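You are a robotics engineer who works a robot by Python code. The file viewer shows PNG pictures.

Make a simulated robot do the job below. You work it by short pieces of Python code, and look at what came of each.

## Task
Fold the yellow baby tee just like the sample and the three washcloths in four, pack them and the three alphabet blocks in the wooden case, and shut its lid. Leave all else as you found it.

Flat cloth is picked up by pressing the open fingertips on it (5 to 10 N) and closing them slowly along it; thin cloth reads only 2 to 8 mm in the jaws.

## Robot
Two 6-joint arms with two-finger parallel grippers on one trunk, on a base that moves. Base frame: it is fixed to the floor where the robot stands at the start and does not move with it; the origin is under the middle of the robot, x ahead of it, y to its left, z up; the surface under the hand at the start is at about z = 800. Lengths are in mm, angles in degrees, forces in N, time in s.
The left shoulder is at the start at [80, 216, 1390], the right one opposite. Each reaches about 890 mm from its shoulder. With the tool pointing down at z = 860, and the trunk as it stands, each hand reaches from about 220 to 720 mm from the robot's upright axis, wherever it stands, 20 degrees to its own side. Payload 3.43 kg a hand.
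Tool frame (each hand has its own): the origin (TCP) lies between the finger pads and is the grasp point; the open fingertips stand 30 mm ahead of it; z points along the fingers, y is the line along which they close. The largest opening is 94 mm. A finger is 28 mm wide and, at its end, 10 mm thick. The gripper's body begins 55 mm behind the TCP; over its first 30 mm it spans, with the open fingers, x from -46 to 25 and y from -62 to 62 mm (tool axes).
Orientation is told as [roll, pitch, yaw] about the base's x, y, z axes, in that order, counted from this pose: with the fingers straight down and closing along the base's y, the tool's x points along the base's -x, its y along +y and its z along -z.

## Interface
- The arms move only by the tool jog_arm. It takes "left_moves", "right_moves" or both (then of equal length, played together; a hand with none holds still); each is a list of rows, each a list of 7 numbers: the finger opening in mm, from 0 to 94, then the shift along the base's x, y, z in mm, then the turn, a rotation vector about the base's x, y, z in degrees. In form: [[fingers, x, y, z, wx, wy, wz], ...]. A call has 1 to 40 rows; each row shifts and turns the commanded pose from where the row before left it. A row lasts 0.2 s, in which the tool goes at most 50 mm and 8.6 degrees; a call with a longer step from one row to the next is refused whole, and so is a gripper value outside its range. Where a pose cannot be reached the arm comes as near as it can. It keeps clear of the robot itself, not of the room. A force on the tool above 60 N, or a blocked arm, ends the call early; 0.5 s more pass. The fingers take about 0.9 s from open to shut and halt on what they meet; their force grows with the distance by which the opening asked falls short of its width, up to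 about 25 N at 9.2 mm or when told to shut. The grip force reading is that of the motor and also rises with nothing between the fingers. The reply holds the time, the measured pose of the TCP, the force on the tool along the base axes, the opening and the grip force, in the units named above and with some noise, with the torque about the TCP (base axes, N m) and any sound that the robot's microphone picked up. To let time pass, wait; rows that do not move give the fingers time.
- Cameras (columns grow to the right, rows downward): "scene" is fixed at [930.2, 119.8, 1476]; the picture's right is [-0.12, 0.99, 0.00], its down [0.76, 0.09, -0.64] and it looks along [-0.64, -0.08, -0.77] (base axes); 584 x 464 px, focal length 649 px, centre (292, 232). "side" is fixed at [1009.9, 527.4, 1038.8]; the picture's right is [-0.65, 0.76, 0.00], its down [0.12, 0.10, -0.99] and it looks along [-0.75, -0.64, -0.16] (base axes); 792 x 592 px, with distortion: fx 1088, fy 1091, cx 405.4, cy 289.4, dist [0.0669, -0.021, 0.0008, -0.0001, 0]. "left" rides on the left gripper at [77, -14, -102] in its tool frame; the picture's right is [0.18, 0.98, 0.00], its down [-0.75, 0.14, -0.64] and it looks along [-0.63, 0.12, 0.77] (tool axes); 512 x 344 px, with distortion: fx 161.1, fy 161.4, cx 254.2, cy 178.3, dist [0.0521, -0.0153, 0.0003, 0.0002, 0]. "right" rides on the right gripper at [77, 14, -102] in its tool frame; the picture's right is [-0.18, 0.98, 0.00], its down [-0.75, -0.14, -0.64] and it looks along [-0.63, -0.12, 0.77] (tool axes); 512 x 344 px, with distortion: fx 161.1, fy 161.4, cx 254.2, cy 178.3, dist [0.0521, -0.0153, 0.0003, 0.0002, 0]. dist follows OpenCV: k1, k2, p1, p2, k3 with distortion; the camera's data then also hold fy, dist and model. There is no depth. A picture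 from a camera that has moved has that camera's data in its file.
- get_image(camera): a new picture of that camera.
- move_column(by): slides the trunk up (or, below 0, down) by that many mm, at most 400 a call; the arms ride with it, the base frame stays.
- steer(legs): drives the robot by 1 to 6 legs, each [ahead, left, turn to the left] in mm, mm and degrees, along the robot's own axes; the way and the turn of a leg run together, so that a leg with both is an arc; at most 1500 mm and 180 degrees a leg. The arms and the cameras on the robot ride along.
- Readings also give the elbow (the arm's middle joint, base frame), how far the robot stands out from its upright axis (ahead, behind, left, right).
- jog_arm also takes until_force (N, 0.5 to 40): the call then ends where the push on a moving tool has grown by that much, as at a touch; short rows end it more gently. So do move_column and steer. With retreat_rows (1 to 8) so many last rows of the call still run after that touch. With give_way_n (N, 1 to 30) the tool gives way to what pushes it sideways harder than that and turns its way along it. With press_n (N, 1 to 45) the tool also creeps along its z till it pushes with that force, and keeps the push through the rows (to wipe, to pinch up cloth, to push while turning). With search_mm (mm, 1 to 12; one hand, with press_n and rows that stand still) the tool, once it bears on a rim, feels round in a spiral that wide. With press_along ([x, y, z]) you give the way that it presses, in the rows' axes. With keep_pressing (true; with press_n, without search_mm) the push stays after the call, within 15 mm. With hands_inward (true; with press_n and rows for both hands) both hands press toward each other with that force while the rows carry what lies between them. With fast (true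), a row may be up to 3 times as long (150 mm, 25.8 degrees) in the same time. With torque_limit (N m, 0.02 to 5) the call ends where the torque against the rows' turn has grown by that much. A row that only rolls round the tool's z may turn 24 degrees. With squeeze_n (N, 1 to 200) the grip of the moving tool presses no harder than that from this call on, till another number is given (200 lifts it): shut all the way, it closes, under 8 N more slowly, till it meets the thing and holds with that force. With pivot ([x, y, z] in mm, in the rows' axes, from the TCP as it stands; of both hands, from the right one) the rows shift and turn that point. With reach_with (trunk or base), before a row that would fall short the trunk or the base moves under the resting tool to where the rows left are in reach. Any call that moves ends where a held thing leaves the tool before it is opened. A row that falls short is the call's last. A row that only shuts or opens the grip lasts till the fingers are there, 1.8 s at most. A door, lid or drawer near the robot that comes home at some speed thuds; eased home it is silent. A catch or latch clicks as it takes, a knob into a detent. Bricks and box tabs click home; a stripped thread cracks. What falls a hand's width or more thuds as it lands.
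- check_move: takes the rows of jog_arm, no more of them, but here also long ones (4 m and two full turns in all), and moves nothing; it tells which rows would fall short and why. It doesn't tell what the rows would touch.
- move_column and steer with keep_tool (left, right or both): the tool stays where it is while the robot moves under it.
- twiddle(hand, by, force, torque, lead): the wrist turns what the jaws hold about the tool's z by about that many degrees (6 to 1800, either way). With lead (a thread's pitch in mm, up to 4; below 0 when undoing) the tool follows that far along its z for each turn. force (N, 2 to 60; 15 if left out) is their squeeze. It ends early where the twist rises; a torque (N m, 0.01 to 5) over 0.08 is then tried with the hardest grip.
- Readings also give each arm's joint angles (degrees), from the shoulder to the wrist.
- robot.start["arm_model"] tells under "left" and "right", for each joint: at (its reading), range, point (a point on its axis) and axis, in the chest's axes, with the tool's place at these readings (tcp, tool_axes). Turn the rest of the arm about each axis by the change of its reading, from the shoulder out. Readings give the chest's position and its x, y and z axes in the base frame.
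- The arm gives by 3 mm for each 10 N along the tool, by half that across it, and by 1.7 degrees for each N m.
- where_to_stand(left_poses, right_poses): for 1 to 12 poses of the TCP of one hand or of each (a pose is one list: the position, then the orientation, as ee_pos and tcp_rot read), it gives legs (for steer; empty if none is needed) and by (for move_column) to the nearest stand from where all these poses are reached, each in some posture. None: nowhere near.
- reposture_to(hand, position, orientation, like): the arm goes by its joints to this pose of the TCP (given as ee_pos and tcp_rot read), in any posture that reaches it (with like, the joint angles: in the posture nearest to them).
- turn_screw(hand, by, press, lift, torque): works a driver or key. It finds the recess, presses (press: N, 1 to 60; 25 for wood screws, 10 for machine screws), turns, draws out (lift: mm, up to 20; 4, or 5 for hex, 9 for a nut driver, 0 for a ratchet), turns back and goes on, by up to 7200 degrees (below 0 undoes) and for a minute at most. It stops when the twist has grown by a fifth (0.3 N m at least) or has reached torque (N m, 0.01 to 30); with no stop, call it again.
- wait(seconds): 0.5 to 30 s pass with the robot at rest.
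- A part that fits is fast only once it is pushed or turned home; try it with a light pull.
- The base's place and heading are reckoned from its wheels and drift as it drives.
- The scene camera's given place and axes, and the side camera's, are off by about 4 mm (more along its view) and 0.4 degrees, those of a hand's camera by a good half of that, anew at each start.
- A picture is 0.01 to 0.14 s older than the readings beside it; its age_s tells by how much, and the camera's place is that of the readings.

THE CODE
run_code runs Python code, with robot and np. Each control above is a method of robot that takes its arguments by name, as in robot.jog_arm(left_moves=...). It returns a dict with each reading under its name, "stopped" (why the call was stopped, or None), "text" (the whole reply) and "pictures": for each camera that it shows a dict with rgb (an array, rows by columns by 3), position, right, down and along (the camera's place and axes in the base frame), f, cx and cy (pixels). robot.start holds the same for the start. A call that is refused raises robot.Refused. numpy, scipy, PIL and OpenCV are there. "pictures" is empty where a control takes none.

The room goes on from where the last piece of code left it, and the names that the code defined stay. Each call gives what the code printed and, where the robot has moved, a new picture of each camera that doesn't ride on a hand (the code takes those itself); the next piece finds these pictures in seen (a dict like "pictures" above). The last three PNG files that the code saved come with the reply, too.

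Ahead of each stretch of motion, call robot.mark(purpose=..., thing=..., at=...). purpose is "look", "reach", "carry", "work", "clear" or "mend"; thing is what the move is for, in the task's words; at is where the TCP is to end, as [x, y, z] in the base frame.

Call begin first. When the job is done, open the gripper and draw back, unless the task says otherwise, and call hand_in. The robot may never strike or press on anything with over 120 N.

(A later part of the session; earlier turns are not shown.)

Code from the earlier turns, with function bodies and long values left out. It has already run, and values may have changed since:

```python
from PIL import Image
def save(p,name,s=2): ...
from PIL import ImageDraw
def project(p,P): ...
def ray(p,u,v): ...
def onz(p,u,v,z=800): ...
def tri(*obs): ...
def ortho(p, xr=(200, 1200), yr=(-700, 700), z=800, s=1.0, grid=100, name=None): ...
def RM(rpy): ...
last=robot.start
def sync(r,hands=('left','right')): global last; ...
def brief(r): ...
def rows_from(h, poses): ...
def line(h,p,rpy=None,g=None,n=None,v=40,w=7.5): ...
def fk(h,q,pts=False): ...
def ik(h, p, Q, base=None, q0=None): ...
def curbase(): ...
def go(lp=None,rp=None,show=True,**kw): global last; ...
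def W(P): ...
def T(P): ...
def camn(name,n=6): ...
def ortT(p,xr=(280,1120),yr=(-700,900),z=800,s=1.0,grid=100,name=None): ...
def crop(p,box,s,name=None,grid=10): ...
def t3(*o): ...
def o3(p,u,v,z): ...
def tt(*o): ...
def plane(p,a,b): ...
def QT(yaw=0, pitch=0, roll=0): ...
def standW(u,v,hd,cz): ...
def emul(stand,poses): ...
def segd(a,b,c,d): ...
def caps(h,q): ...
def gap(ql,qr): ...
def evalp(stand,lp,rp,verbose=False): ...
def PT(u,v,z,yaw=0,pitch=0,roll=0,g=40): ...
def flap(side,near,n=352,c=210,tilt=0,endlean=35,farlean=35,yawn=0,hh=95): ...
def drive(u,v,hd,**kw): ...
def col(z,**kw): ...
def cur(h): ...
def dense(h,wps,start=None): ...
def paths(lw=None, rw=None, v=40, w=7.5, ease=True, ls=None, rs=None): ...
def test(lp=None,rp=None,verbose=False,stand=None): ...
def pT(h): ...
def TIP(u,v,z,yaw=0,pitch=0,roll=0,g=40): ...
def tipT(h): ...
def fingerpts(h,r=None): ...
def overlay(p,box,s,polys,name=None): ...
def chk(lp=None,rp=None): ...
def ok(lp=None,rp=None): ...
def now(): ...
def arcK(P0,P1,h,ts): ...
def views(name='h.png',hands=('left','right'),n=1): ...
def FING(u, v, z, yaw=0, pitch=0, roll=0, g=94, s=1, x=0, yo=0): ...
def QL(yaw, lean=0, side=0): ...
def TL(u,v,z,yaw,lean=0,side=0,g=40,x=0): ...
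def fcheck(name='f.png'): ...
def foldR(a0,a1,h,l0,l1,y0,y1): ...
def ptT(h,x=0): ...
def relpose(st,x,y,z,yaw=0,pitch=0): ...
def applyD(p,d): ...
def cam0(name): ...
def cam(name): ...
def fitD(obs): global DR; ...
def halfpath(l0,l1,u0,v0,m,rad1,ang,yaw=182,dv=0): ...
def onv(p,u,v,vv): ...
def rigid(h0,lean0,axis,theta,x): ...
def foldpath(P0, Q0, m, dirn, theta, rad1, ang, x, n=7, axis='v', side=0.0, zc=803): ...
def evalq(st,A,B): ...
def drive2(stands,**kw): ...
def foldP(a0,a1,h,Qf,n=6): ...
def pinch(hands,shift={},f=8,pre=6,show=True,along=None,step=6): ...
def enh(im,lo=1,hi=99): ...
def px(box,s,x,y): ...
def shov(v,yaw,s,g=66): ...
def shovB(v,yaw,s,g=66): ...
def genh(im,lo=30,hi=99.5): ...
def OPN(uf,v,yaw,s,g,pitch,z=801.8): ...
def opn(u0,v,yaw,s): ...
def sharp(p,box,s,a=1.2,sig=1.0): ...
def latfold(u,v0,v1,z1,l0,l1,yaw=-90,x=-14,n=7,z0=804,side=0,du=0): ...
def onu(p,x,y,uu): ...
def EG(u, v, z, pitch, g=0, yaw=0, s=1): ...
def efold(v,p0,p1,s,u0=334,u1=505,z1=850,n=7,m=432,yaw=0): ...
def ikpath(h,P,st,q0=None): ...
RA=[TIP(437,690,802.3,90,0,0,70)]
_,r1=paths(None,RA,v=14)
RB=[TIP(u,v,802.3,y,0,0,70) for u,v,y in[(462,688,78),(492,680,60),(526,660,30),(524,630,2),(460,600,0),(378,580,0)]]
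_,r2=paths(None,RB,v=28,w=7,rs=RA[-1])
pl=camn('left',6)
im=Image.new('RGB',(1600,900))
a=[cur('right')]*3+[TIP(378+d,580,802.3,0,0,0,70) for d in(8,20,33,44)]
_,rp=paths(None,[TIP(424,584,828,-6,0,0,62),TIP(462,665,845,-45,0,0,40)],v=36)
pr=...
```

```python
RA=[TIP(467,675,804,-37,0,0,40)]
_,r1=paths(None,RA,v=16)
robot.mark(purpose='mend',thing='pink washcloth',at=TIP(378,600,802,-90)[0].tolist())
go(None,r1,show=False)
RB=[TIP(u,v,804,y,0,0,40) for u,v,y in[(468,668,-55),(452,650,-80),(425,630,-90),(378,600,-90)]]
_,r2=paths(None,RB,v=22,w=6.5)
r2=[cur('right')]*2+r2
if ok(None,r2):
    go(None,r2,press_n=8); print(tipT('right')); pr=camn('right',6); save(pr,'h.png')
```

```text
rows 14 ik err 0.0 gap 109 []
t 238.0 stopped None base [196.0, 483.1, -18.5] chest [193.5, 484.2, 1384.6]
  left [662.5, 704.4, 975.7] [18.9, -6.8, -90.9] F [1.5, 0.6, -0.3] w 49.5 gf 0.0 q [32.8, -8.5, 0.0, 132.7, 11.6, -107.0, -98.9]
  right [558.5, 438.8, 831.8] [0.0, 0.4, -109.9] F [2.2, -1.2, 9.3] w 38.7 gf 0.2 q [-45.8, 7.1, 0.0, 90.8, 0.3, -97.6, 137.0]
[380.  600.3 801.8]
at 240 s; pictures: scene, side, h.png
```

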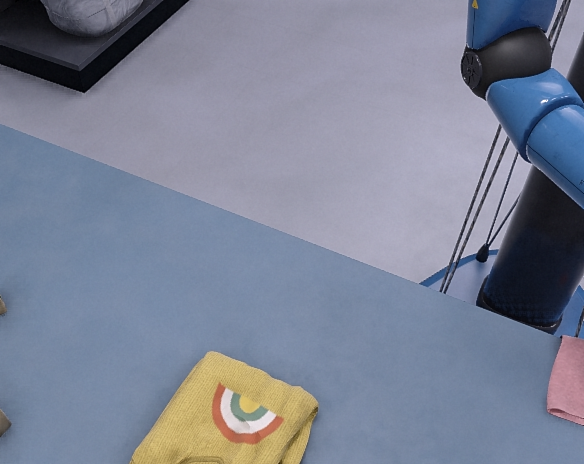

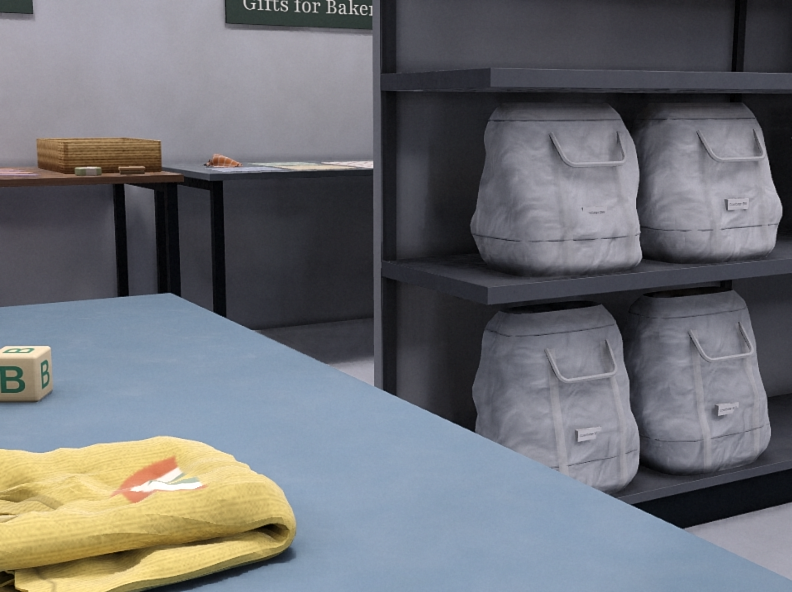

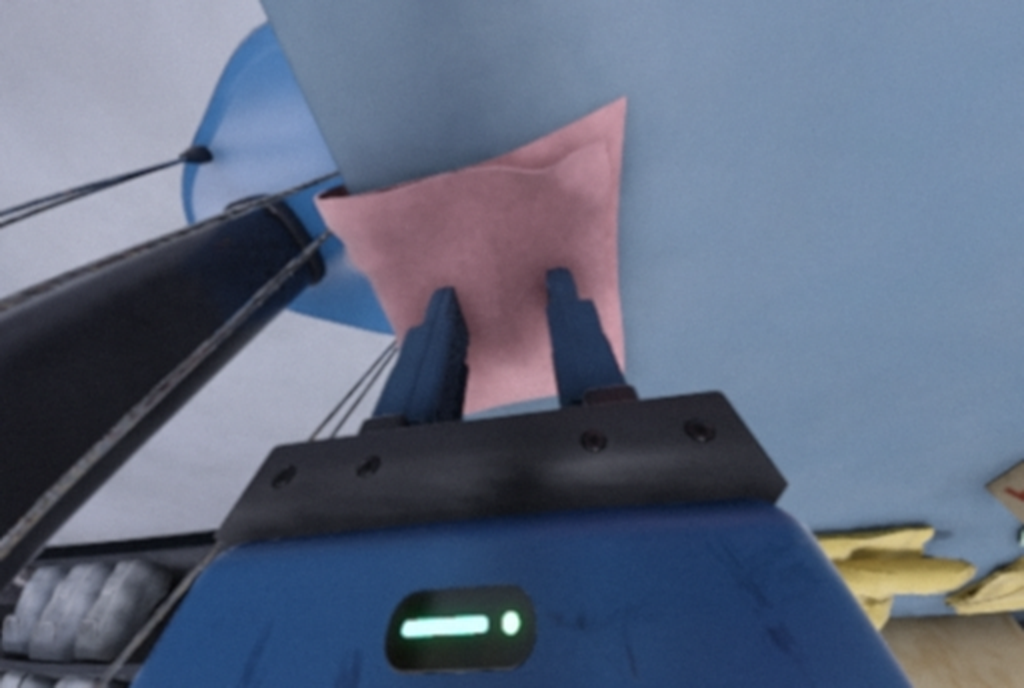

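```python
pl=camn('left',12); uv=project(pl,W(np.array([330,600,730.]))); print(uv,np.round(T(pl['position'])))
sharp(pl,(int(uv[0])-50,int(uv[1])-50,int(uv[0])+60,int(uv[1])+40),10).save('a.png')
```

```text
[146.4902591  175.27715228] [ 318.  953. 1059.]
at 240 s; pictures: a.png
```

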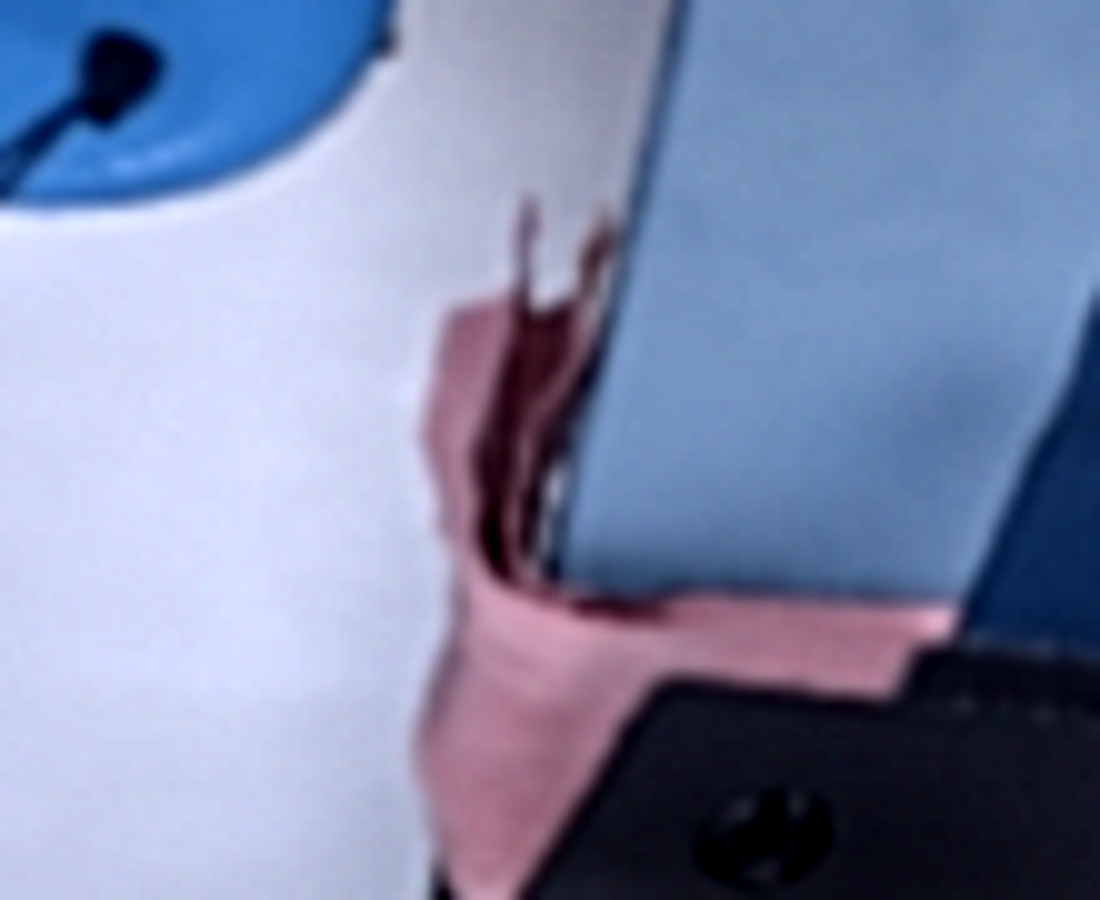

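```python
z=tipT('right')[2]
RB=[TIP(u,v,z,-90,0,0,40) for u,v in[(384,520),(388,220),(400,120),(440,78),(504,70)]]
_,r2=paths(None,RB,v=36)
if ok(None,r2):
    robot.mark(purpose='carry',thing='pink washcloth',at=RB[-1][0].tolist())
    go(None,r2,press_n=8); print(tipT('right')); pr=camn('right',6); save(pr,'h.png'); ps=camn('scene',4)
    im=Image.new('RGB',(1400,900))
    im.paste(ortT(pr,(280,600),(-40,200),z=804,s=2.8,grid=20),(0,0)); im.paste(ortT(ps,(280,600),(-40,200),z=804,s=2.8,grid=20),(700,0)); im.save('c.png')
```

```text
rows 18 ik err 0.0 gap 167 []
t 244.4 stopped None base [196.1, 483.2, -18.5] chest [193.7, 485.0, 1384.6]
  left [662.5, 705.0, 975.6] [18.9, -6.8, -90.9] F [1.7, 0.2, 0.1] w 49.5 gf 0.1 q [32.8, -8.5, 0.0, 132.7, 11.6, -107.1, -98.9]
  right [497.7, -103.0, 832.0] [-0.2, -0.4, -109.2] F [-0.2, 0.7, 6.2] w 31.2 gf 0.1 q [31.5, 17.7, 0.0, 76.4, -0.4, -94.1, 59.0]
[503.4  68.8 802. ]
at 245 s; pictures: scene, side, h.png, c.png
```

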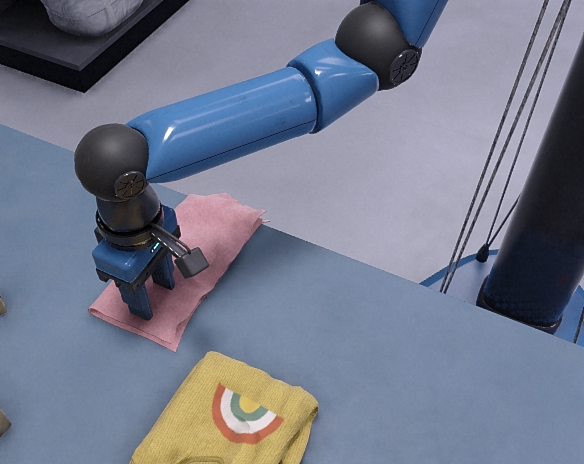

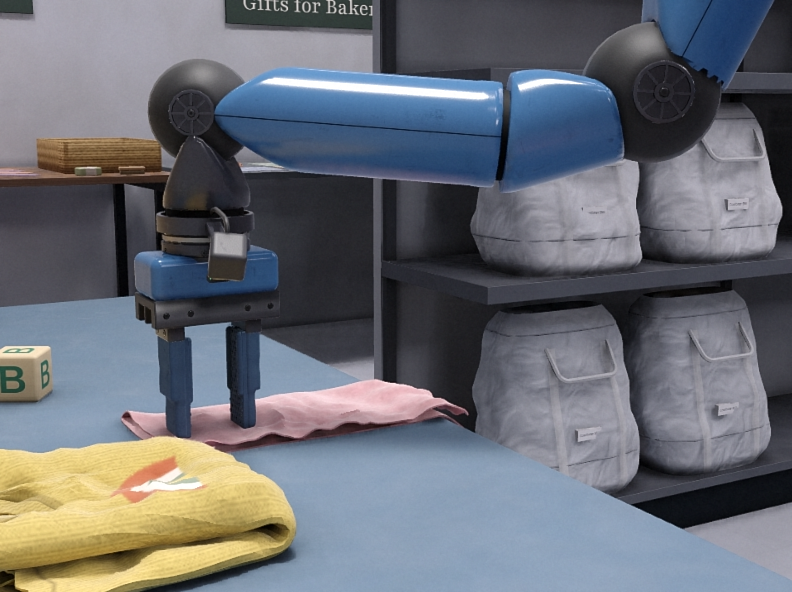

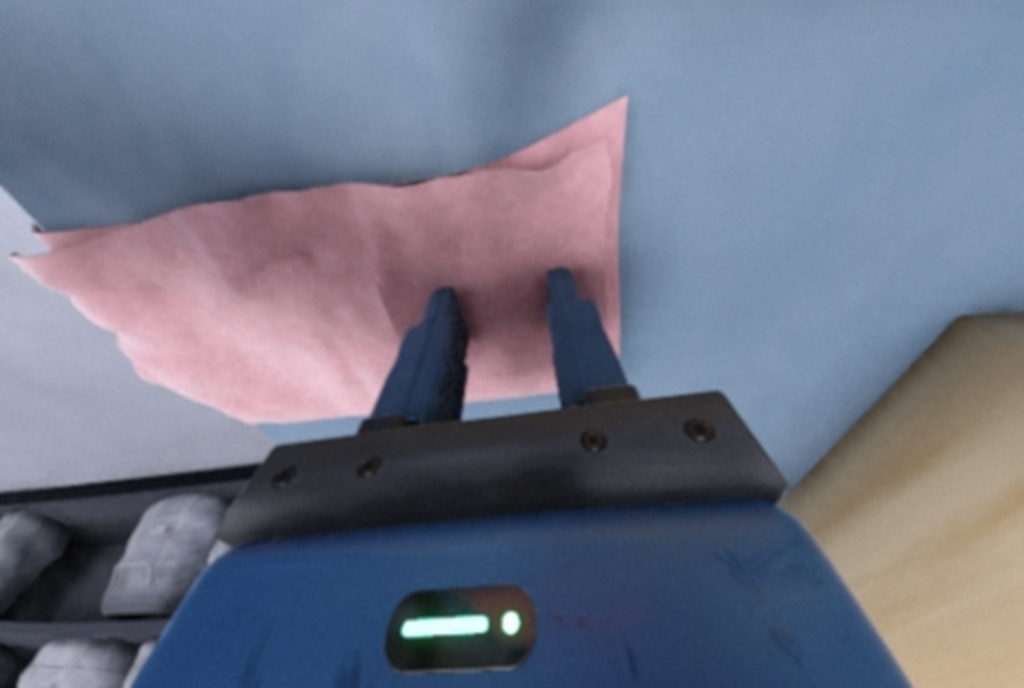

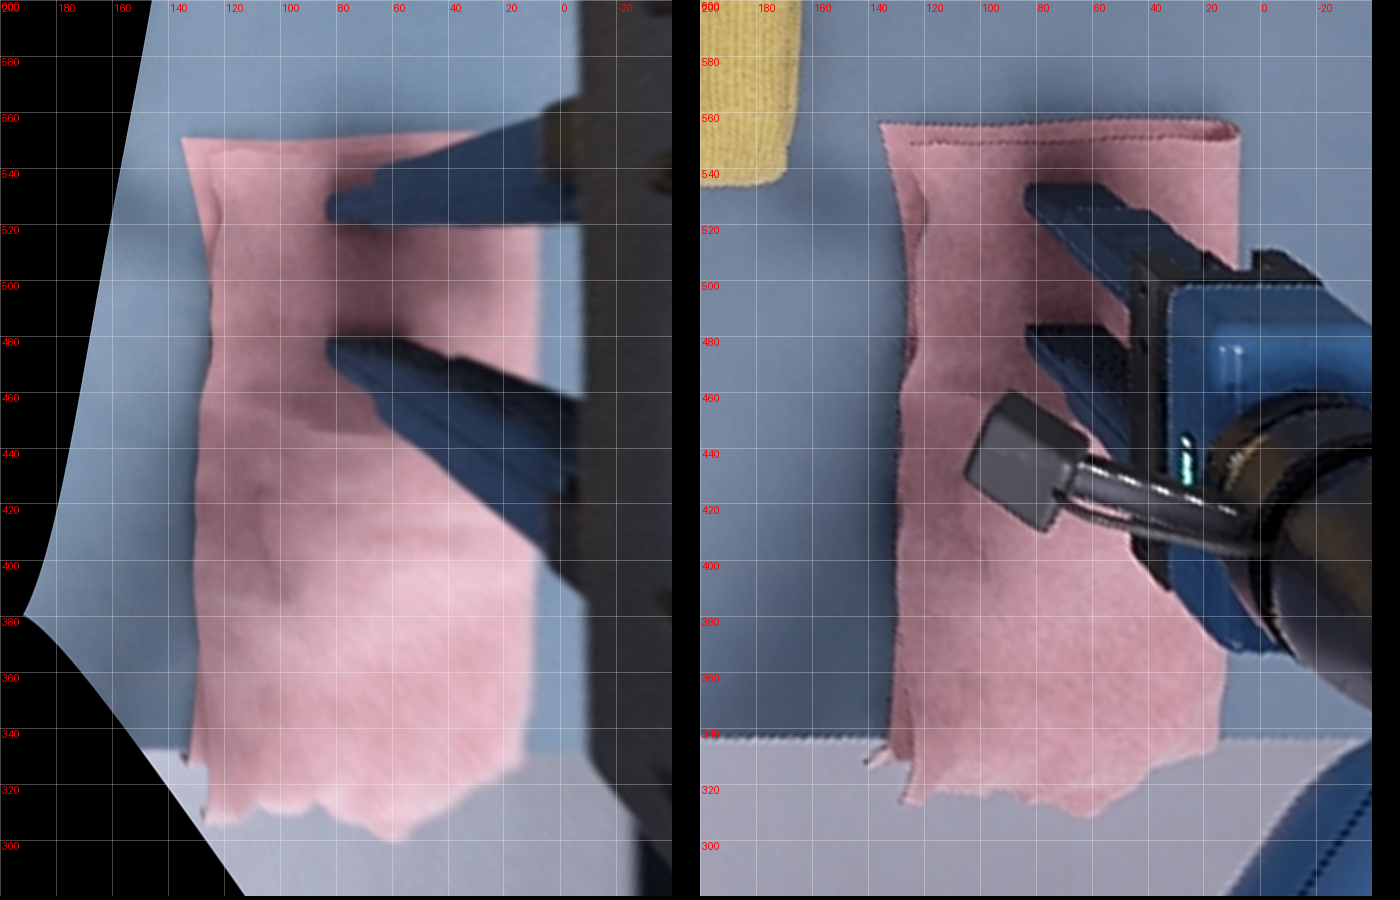

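```python
ps=camn('scene',10); pd=camn('side',10); pr=camn('right',12)
im=Image.new('RGB',(1600,1300))
im.paste(sharp(ps,(175,180,275,240),8,.6),(0,0)); im.paste(sharp(pd,(330,365,480,440),10,.6),(0,520)); im.paste(sharp(pr,(0,100,140,220),5,1.0),(850,0)); im.save('a.png')
```

```text
at 245 s; pictures: a.png
```

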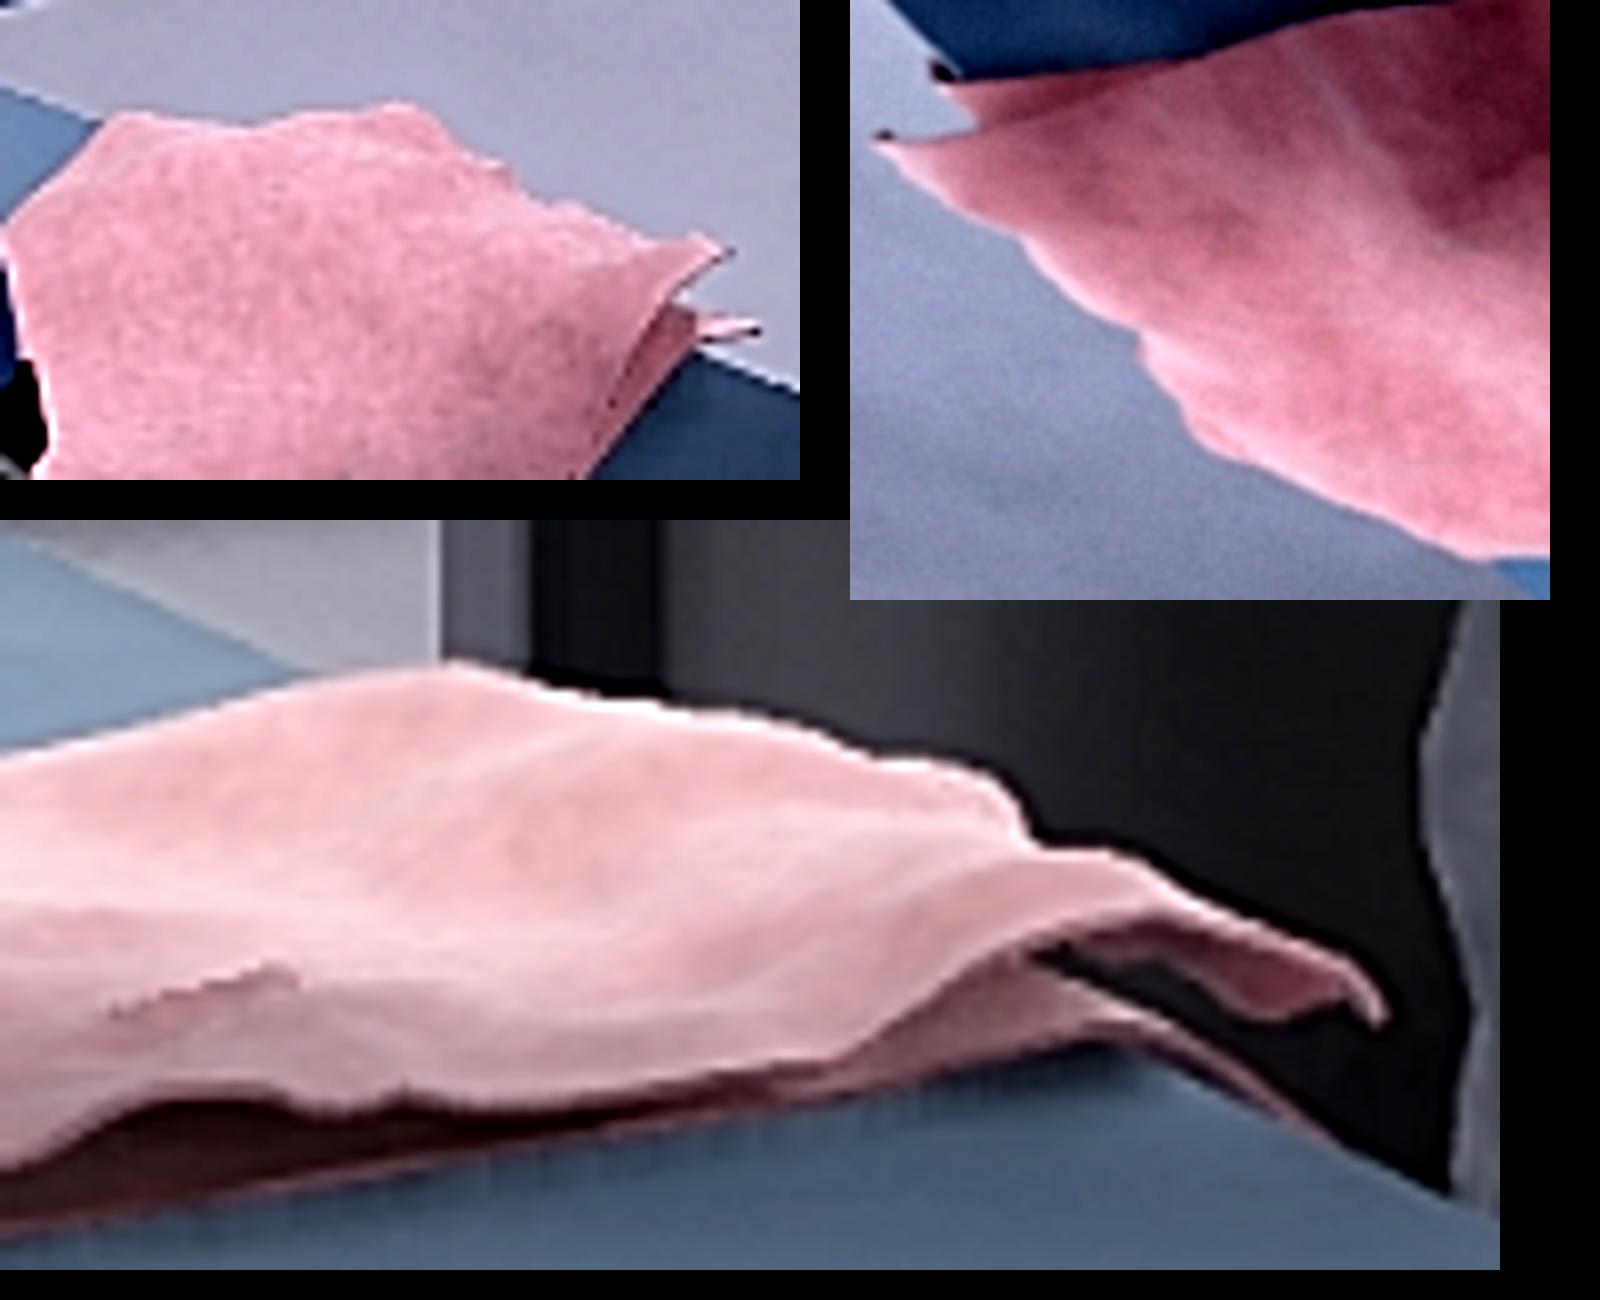

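```python
z=tipT('right')
RA=[TIP(500,69,828,-90,-3,0,44),EG(400,70,880,-35,66,0,-1),EG(305,70,862,-68,80,0,-1),EG(287,70,815,-79,80,0,-1),EG(296,70,803,-80,80,0,-1)]
_,rp=paths(None,RA,v=40,w=8)
if ok(None,rp):
    robot.mark(purpose='reach',thing='pink washcloth',at=EG(331,70,803,-80,80,0,-1)[0].tolist())
    go(None,rp); pr=camn('right',10); save(pr,'h.png'); sharp(pr,(180,90,330,210),8,.8).save('a.png')
```

```text
rows 12 ik err 0.0 gap 235 []
right hand would fall short: row 6, 7, 8, 9, 10, 11 (row 6: the arm would meet the robot's body; short by 7.0 mm and 2.0 degrees; another posture of the arm reaches the last pose; with reach_with the robot looks for a place from which the rows are in reach)
at 245 s; pictures: scene, side
```

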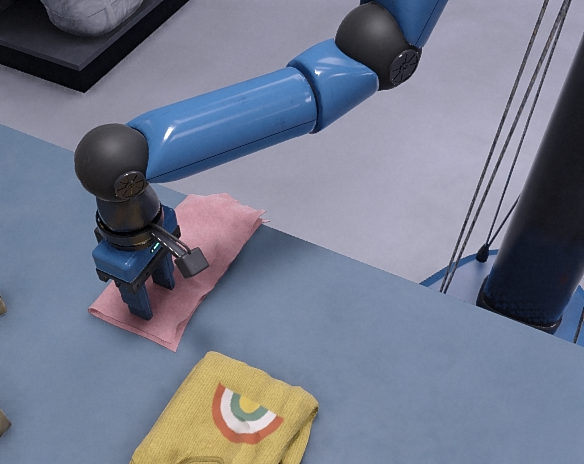

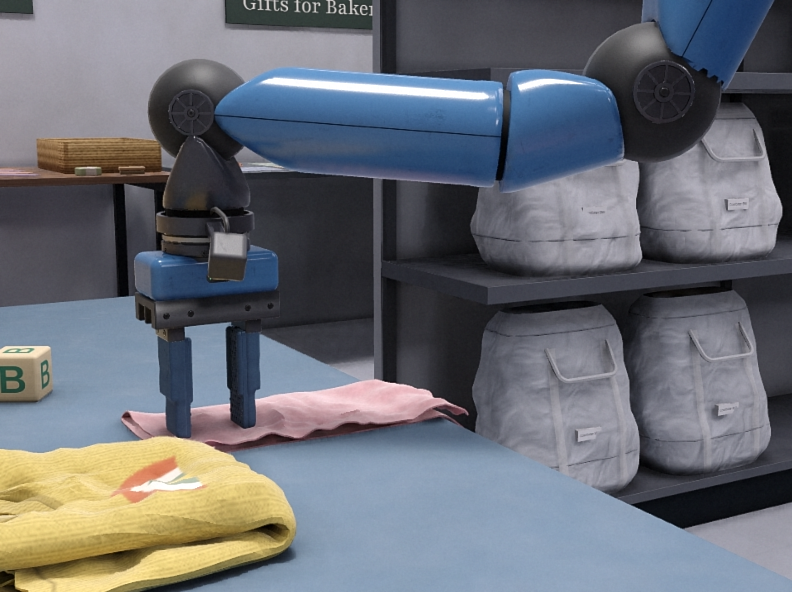

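```python
def chkS(st,h,P,v=45):
    Pe=emul(standW(*st),P); a,b=paths(Pe if h=='left' else None,Pe if h=='right' else None,v=v,w=8.2)
    p=a or b
    t=robot.check_move(**{h+'_moves':rows_from(h,p[:40])})['text']; return len(p),(t[:170] if 'short' in t else 'ok')
def RAf(yaw,p=-80): return [TIP(500,69,828,-90,-3,0,44),EG(400,70,880,-35,66,yaw*.5,-1),EG(305,70,862,-68,80,yaw,-1),EG(290,70,815,p+1,80,yaw,-1),EG(331,70,803,p,80,yaw,-1)]
for st,yw in[((23,521),12),((23,521),22),((23,600),0),((23,640),0),((-40,521),0),((-40,600),0),((23,600),10)]:
    print(st,yw,chkS((*st,1,1384.6),'right',RAf(yw)+efold(70,-80,15,-1,u0=331,yaw=0)[2:]))
```

```text
(23, 521) 12 (24, "right hand would fall short: row 14, 15, 16, 17, 18, 19, 20, 21, 22, 23, 24 (row 14: the arm would meet the robot's body; short by 8.0 mm and 2.0 degrees; another posture")
(23, 521) 22 (25, "right hand would fall short: row 16, 17, 18, 19, 20, 21, 22, 23, 24 (row 16: the arm would meet the robot's body; short by 22.0 mm and 8.0 degrees; another posture of the")
(23, 600) 0 (25, 'ok')
(23, 640) 0 (31, 'ok')
(-40, 521) 0 (25, "right hand would fall short: row 8, 9, 10, 11, 19, 20, 21, 22 (row 8: the arm would meet the robot's body; short by 16.0 mm and 4.0 degrees; another posture of the arm re")
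(-40, 600) 0 (26, 'ok')
(23, 600) 10 (25, 'ok')
at 245 s; pictures: scene, side
```

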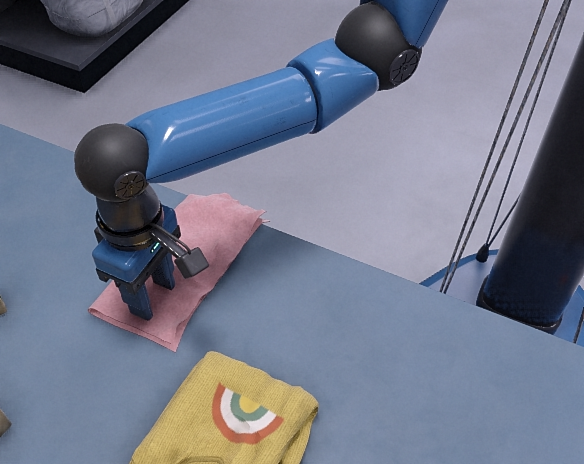

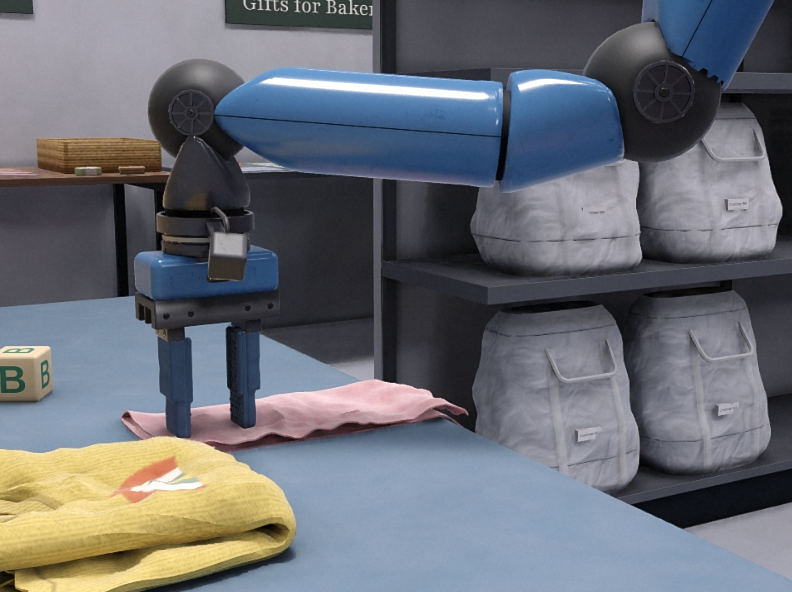

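```python
V0=-15
RA=[TIP(500,V0,828,-90,-3,0,44),EG(400,V0,880,-35,66,0,-1),EG(305,V0,862,-68,80,0,-1),EG(287,V0,815,-79,80,0,-1),EG(296,V0,803,-80,80,0,-1)]
print(chkS((23,521,1,1384.6),'right',RA+efold(V0,-80,15,-1,u0=331)))
z=tipT('right')[2]
_,r2=paths(None,[TIP(502,V0,z,-90,0,0,40)],v=28)
if chkS((23,521,1,1384.6),'right',RA+efold(V0,-80,15,-1,u0=331))[1]=='ok':
    robot.mark(purpose='carry',thing='pink washcloth',at=r2[-1][0].tolist())
    go(None,r2,press_n=8,show=False)
    _,rp=paths(None,RA,v=40,w=8)
    if ok(None,rp):
        robot.mark(purpose='reach',thing='pink washcloth',at=EG(331,V0,803,-80,80,0,-1)[0].tolist())
        go(None,rp); pr=camn('right',10); save(pr,'h.png'); sharp(pr,(180,90,330,210),8,.8).save('a.png')
```

```text
(25, 'ok')
rows 12 ik err 0.0 gap 319 []
t 249.3 stopped None base [196.1, 483.2, -18.5] chest [194.2, 484.4, 1384.6]
  left [662.9, 704.6, 975.5] [18.8, -6.8, -90.9] F [0.5, 0.2, -0.3] w 49.5 gf 0.0 q [32.8, -8.5, 0.0, 132.7, 11.6, -107.0, -98.9]
  right [244.8, -103.0, 804.9] [79.9, 0.2, -109.9] F [1.5, 2.0, 3.3] w 80.7 gf 0.0 q [98.2, 4.1, 0.0, 57.2, 77.8, -91.2, -29.2]
at 249 s; pictures: scene, side, h.png, a.png
```

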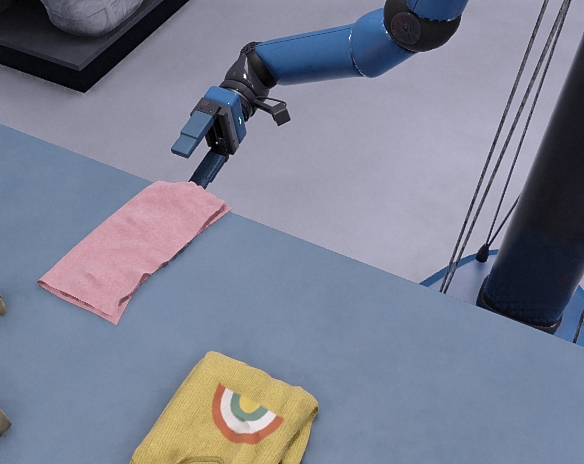

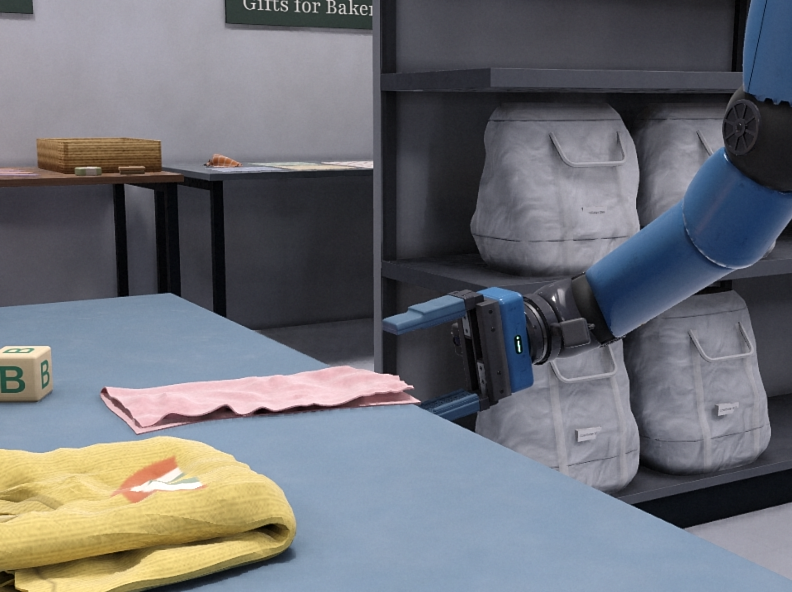

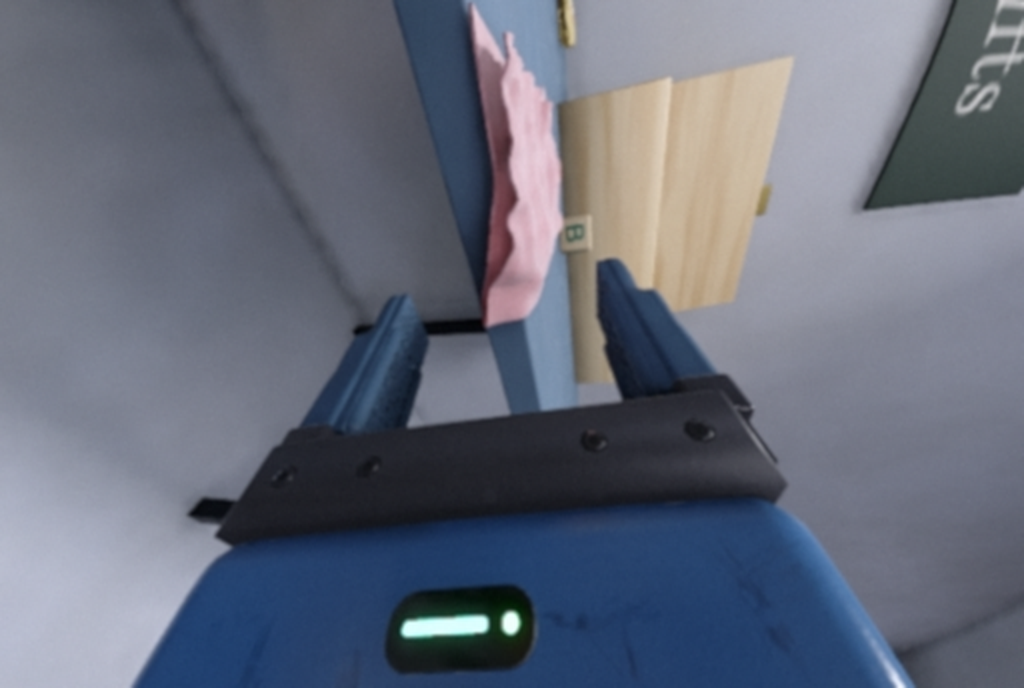

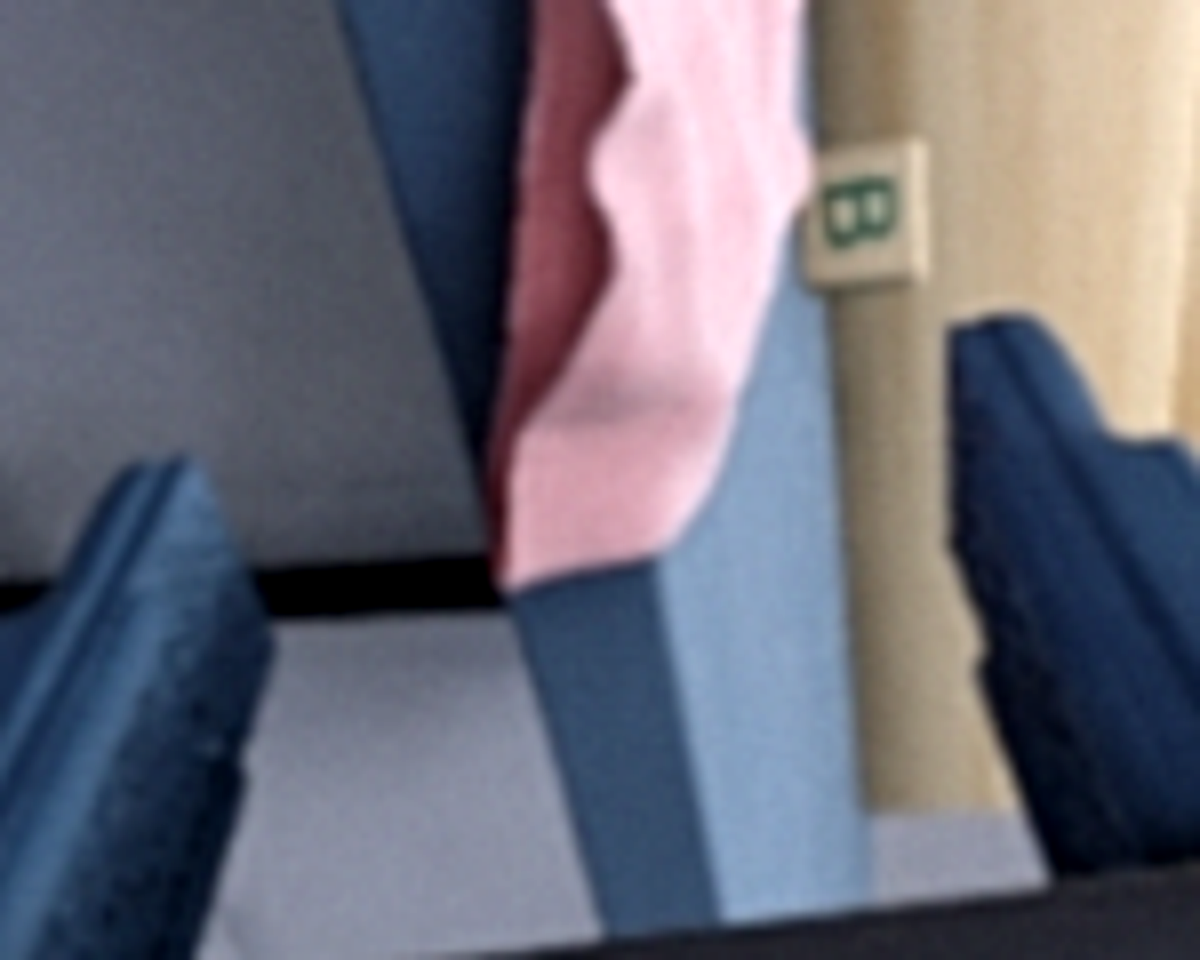

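```python
rp=[EG(u,V0,804,-80,g,0,-1) for u,g in[(306,78),(319,74),(328,66),(330,48),(330,30),(330,14),(330,0),(330,0)]]
if ok(None,rp):
    robot.mark(purpose='reach',thing='pink washcloth',at=rp[-1][0].tolist())
    go(None,rp); pr=camn('right',10); pd=camn('side',6)
    im=Image.new('RGB',(1500,1000)); im.paste(sharp(pr,(190,20,330,220),5,.8),(0,0)); im.paste(sharp(pd,(330,340,490,440),5,.5),(700,0)); im.save('a.png')
```

```text
rows 8 ik err 0.0 gap 321 []
t 252.2 stopped None base [196.1, 483.1, -18.5] chest [194.2, 484.3, 1384.6]
  left [662.9, 704.5, 975.4] [18.8, -6.8, -90.9] F [0.5, 0.1, -0.3] w 49.5 gf 0.1 q [32.8, -8.6, 0.0, 132.7, 11.6, -107.0, -98.9]
  right [277.6, -115.0, 806.3] [80.1, 0.2, -109.8] F [1.6, 1.4, 7.0] w 2.7 gf 24.8 q [92.1, 3.7, 0.0, 57.9, 80.8, -86.1, -28.0]
at 252 s; pictures: scene, side, a.png
```

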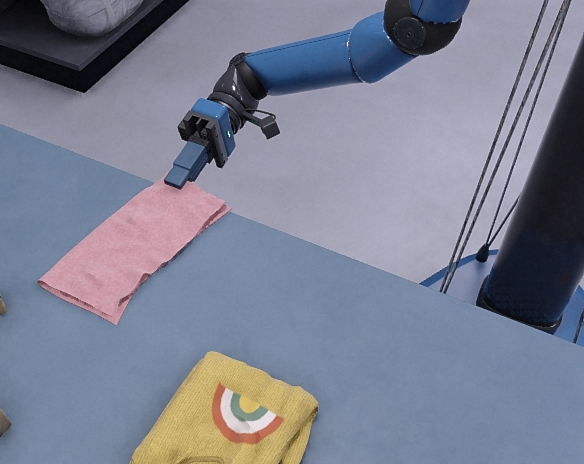

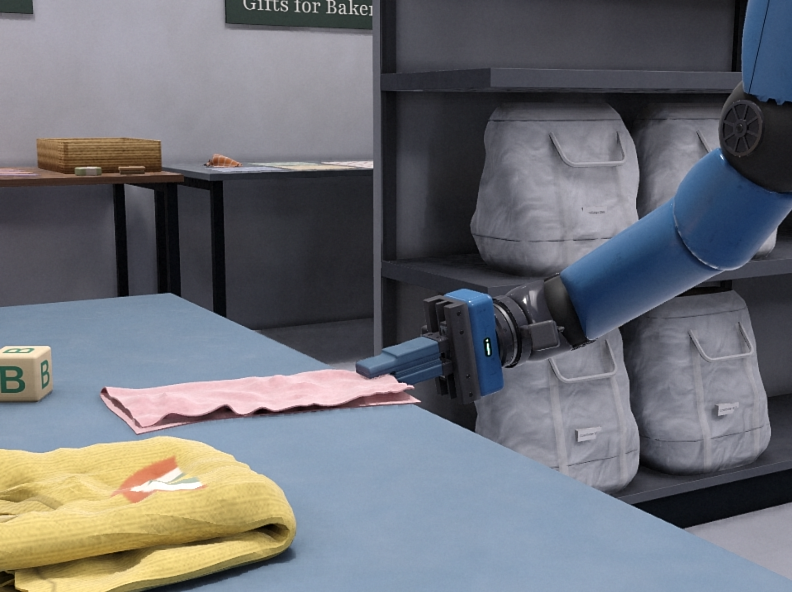

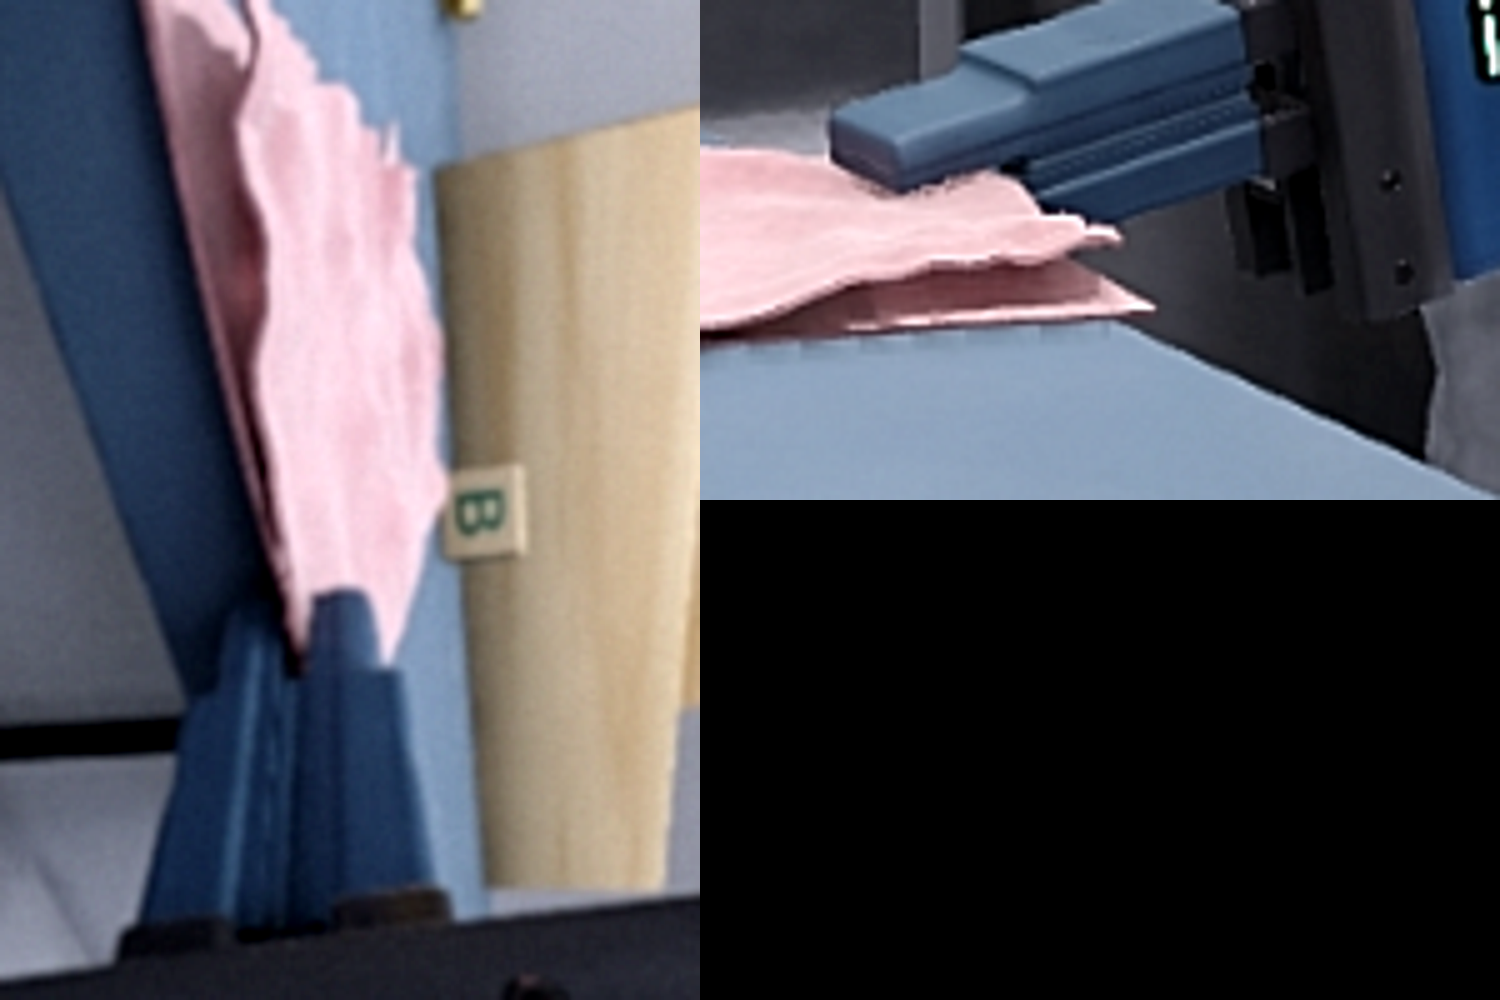

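```python
ps=camn('scene',6); o=ortT(ps,(280,600),(-130,110),z=804,s=3,grid=20)
d=ImageDraw.Draw(o); 
o.save('c.png'); fcheck('f.png')
```

```text
at 252 s; pictures: c.png, f.png
```

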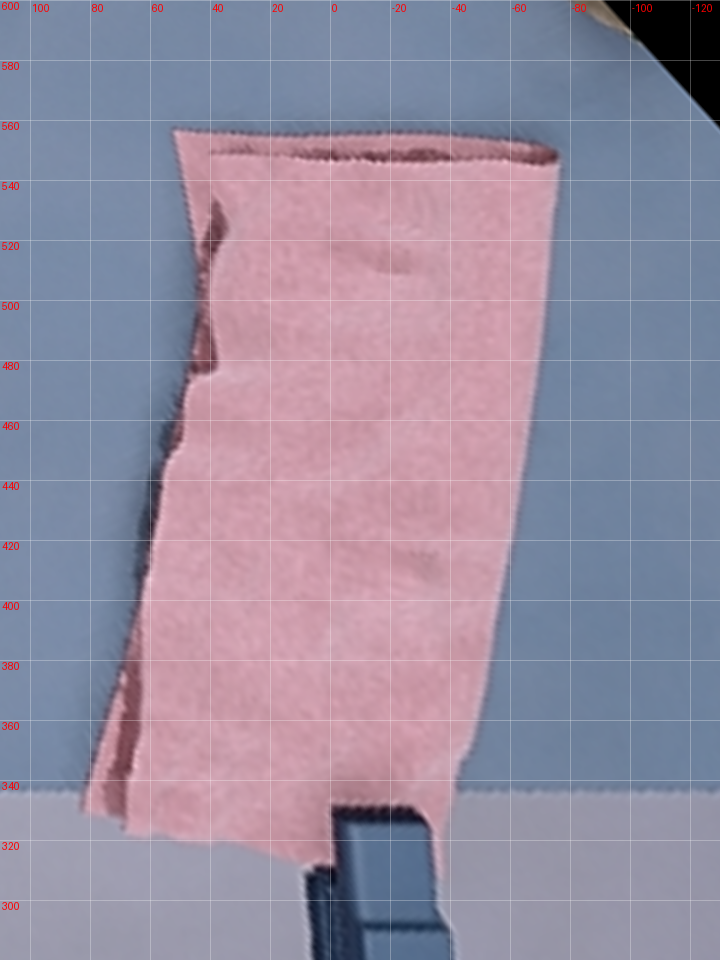

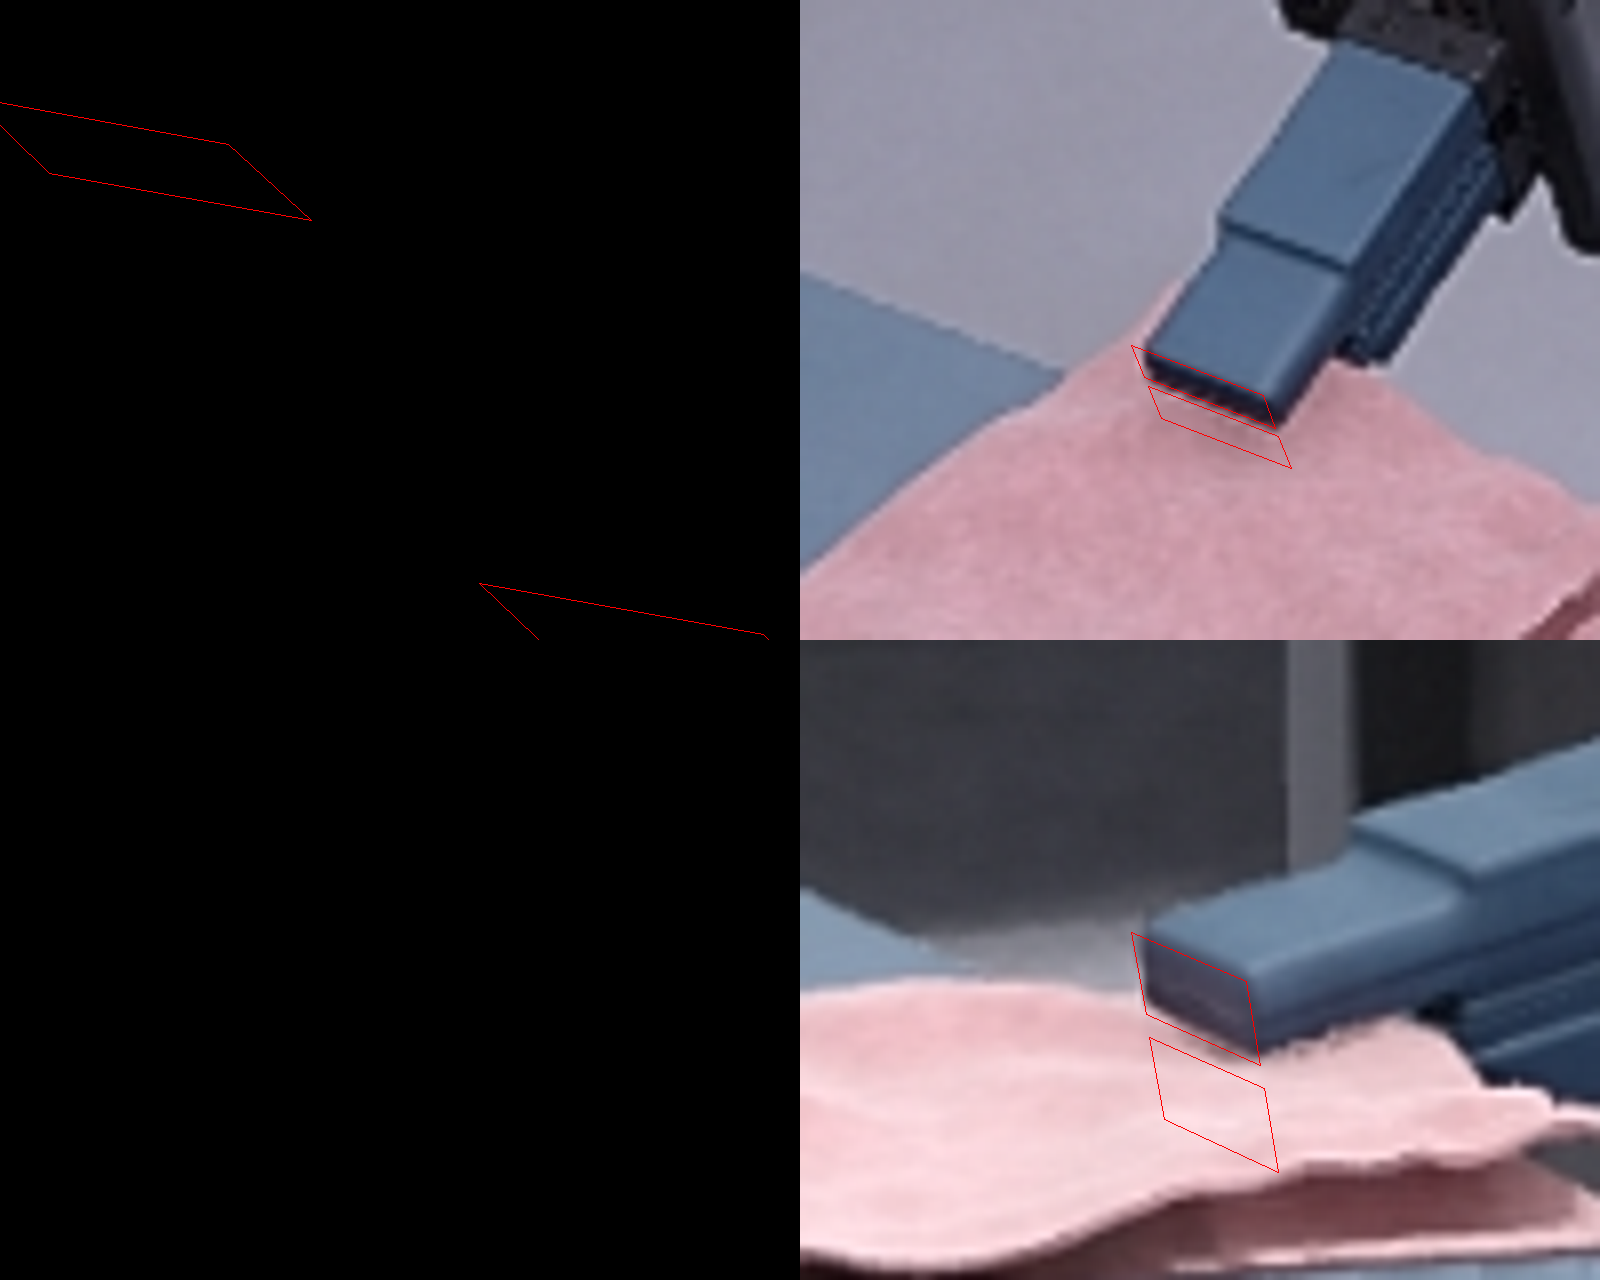

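```python
rp=[EG(u,v,z,-80,g,0,-1) for u,v,z,g in[(328,-21,806,0),(324,-34,806,0),(320,-46,805,0),(320,-46,804,30),(320,-46,803,56)]]
if ok(None,rp):
    robot.mark(purpose='mend',thing='pink washcloth',at=rp[-1][0].tolist())
    go(None,rp,show=False); ps=camn('scene',6); ortT(ps,(280,600),(-130,110),z=804,s=3,grid=20,name='c.png'); pr=camn('right',6); sharp(pr,(190,0,330,220),4,.8).save('a.png')
```

```text
rows 5 ik err 0.0 gap 321 []
at 254 s; pictures: scene, side, c.png, a.png
```

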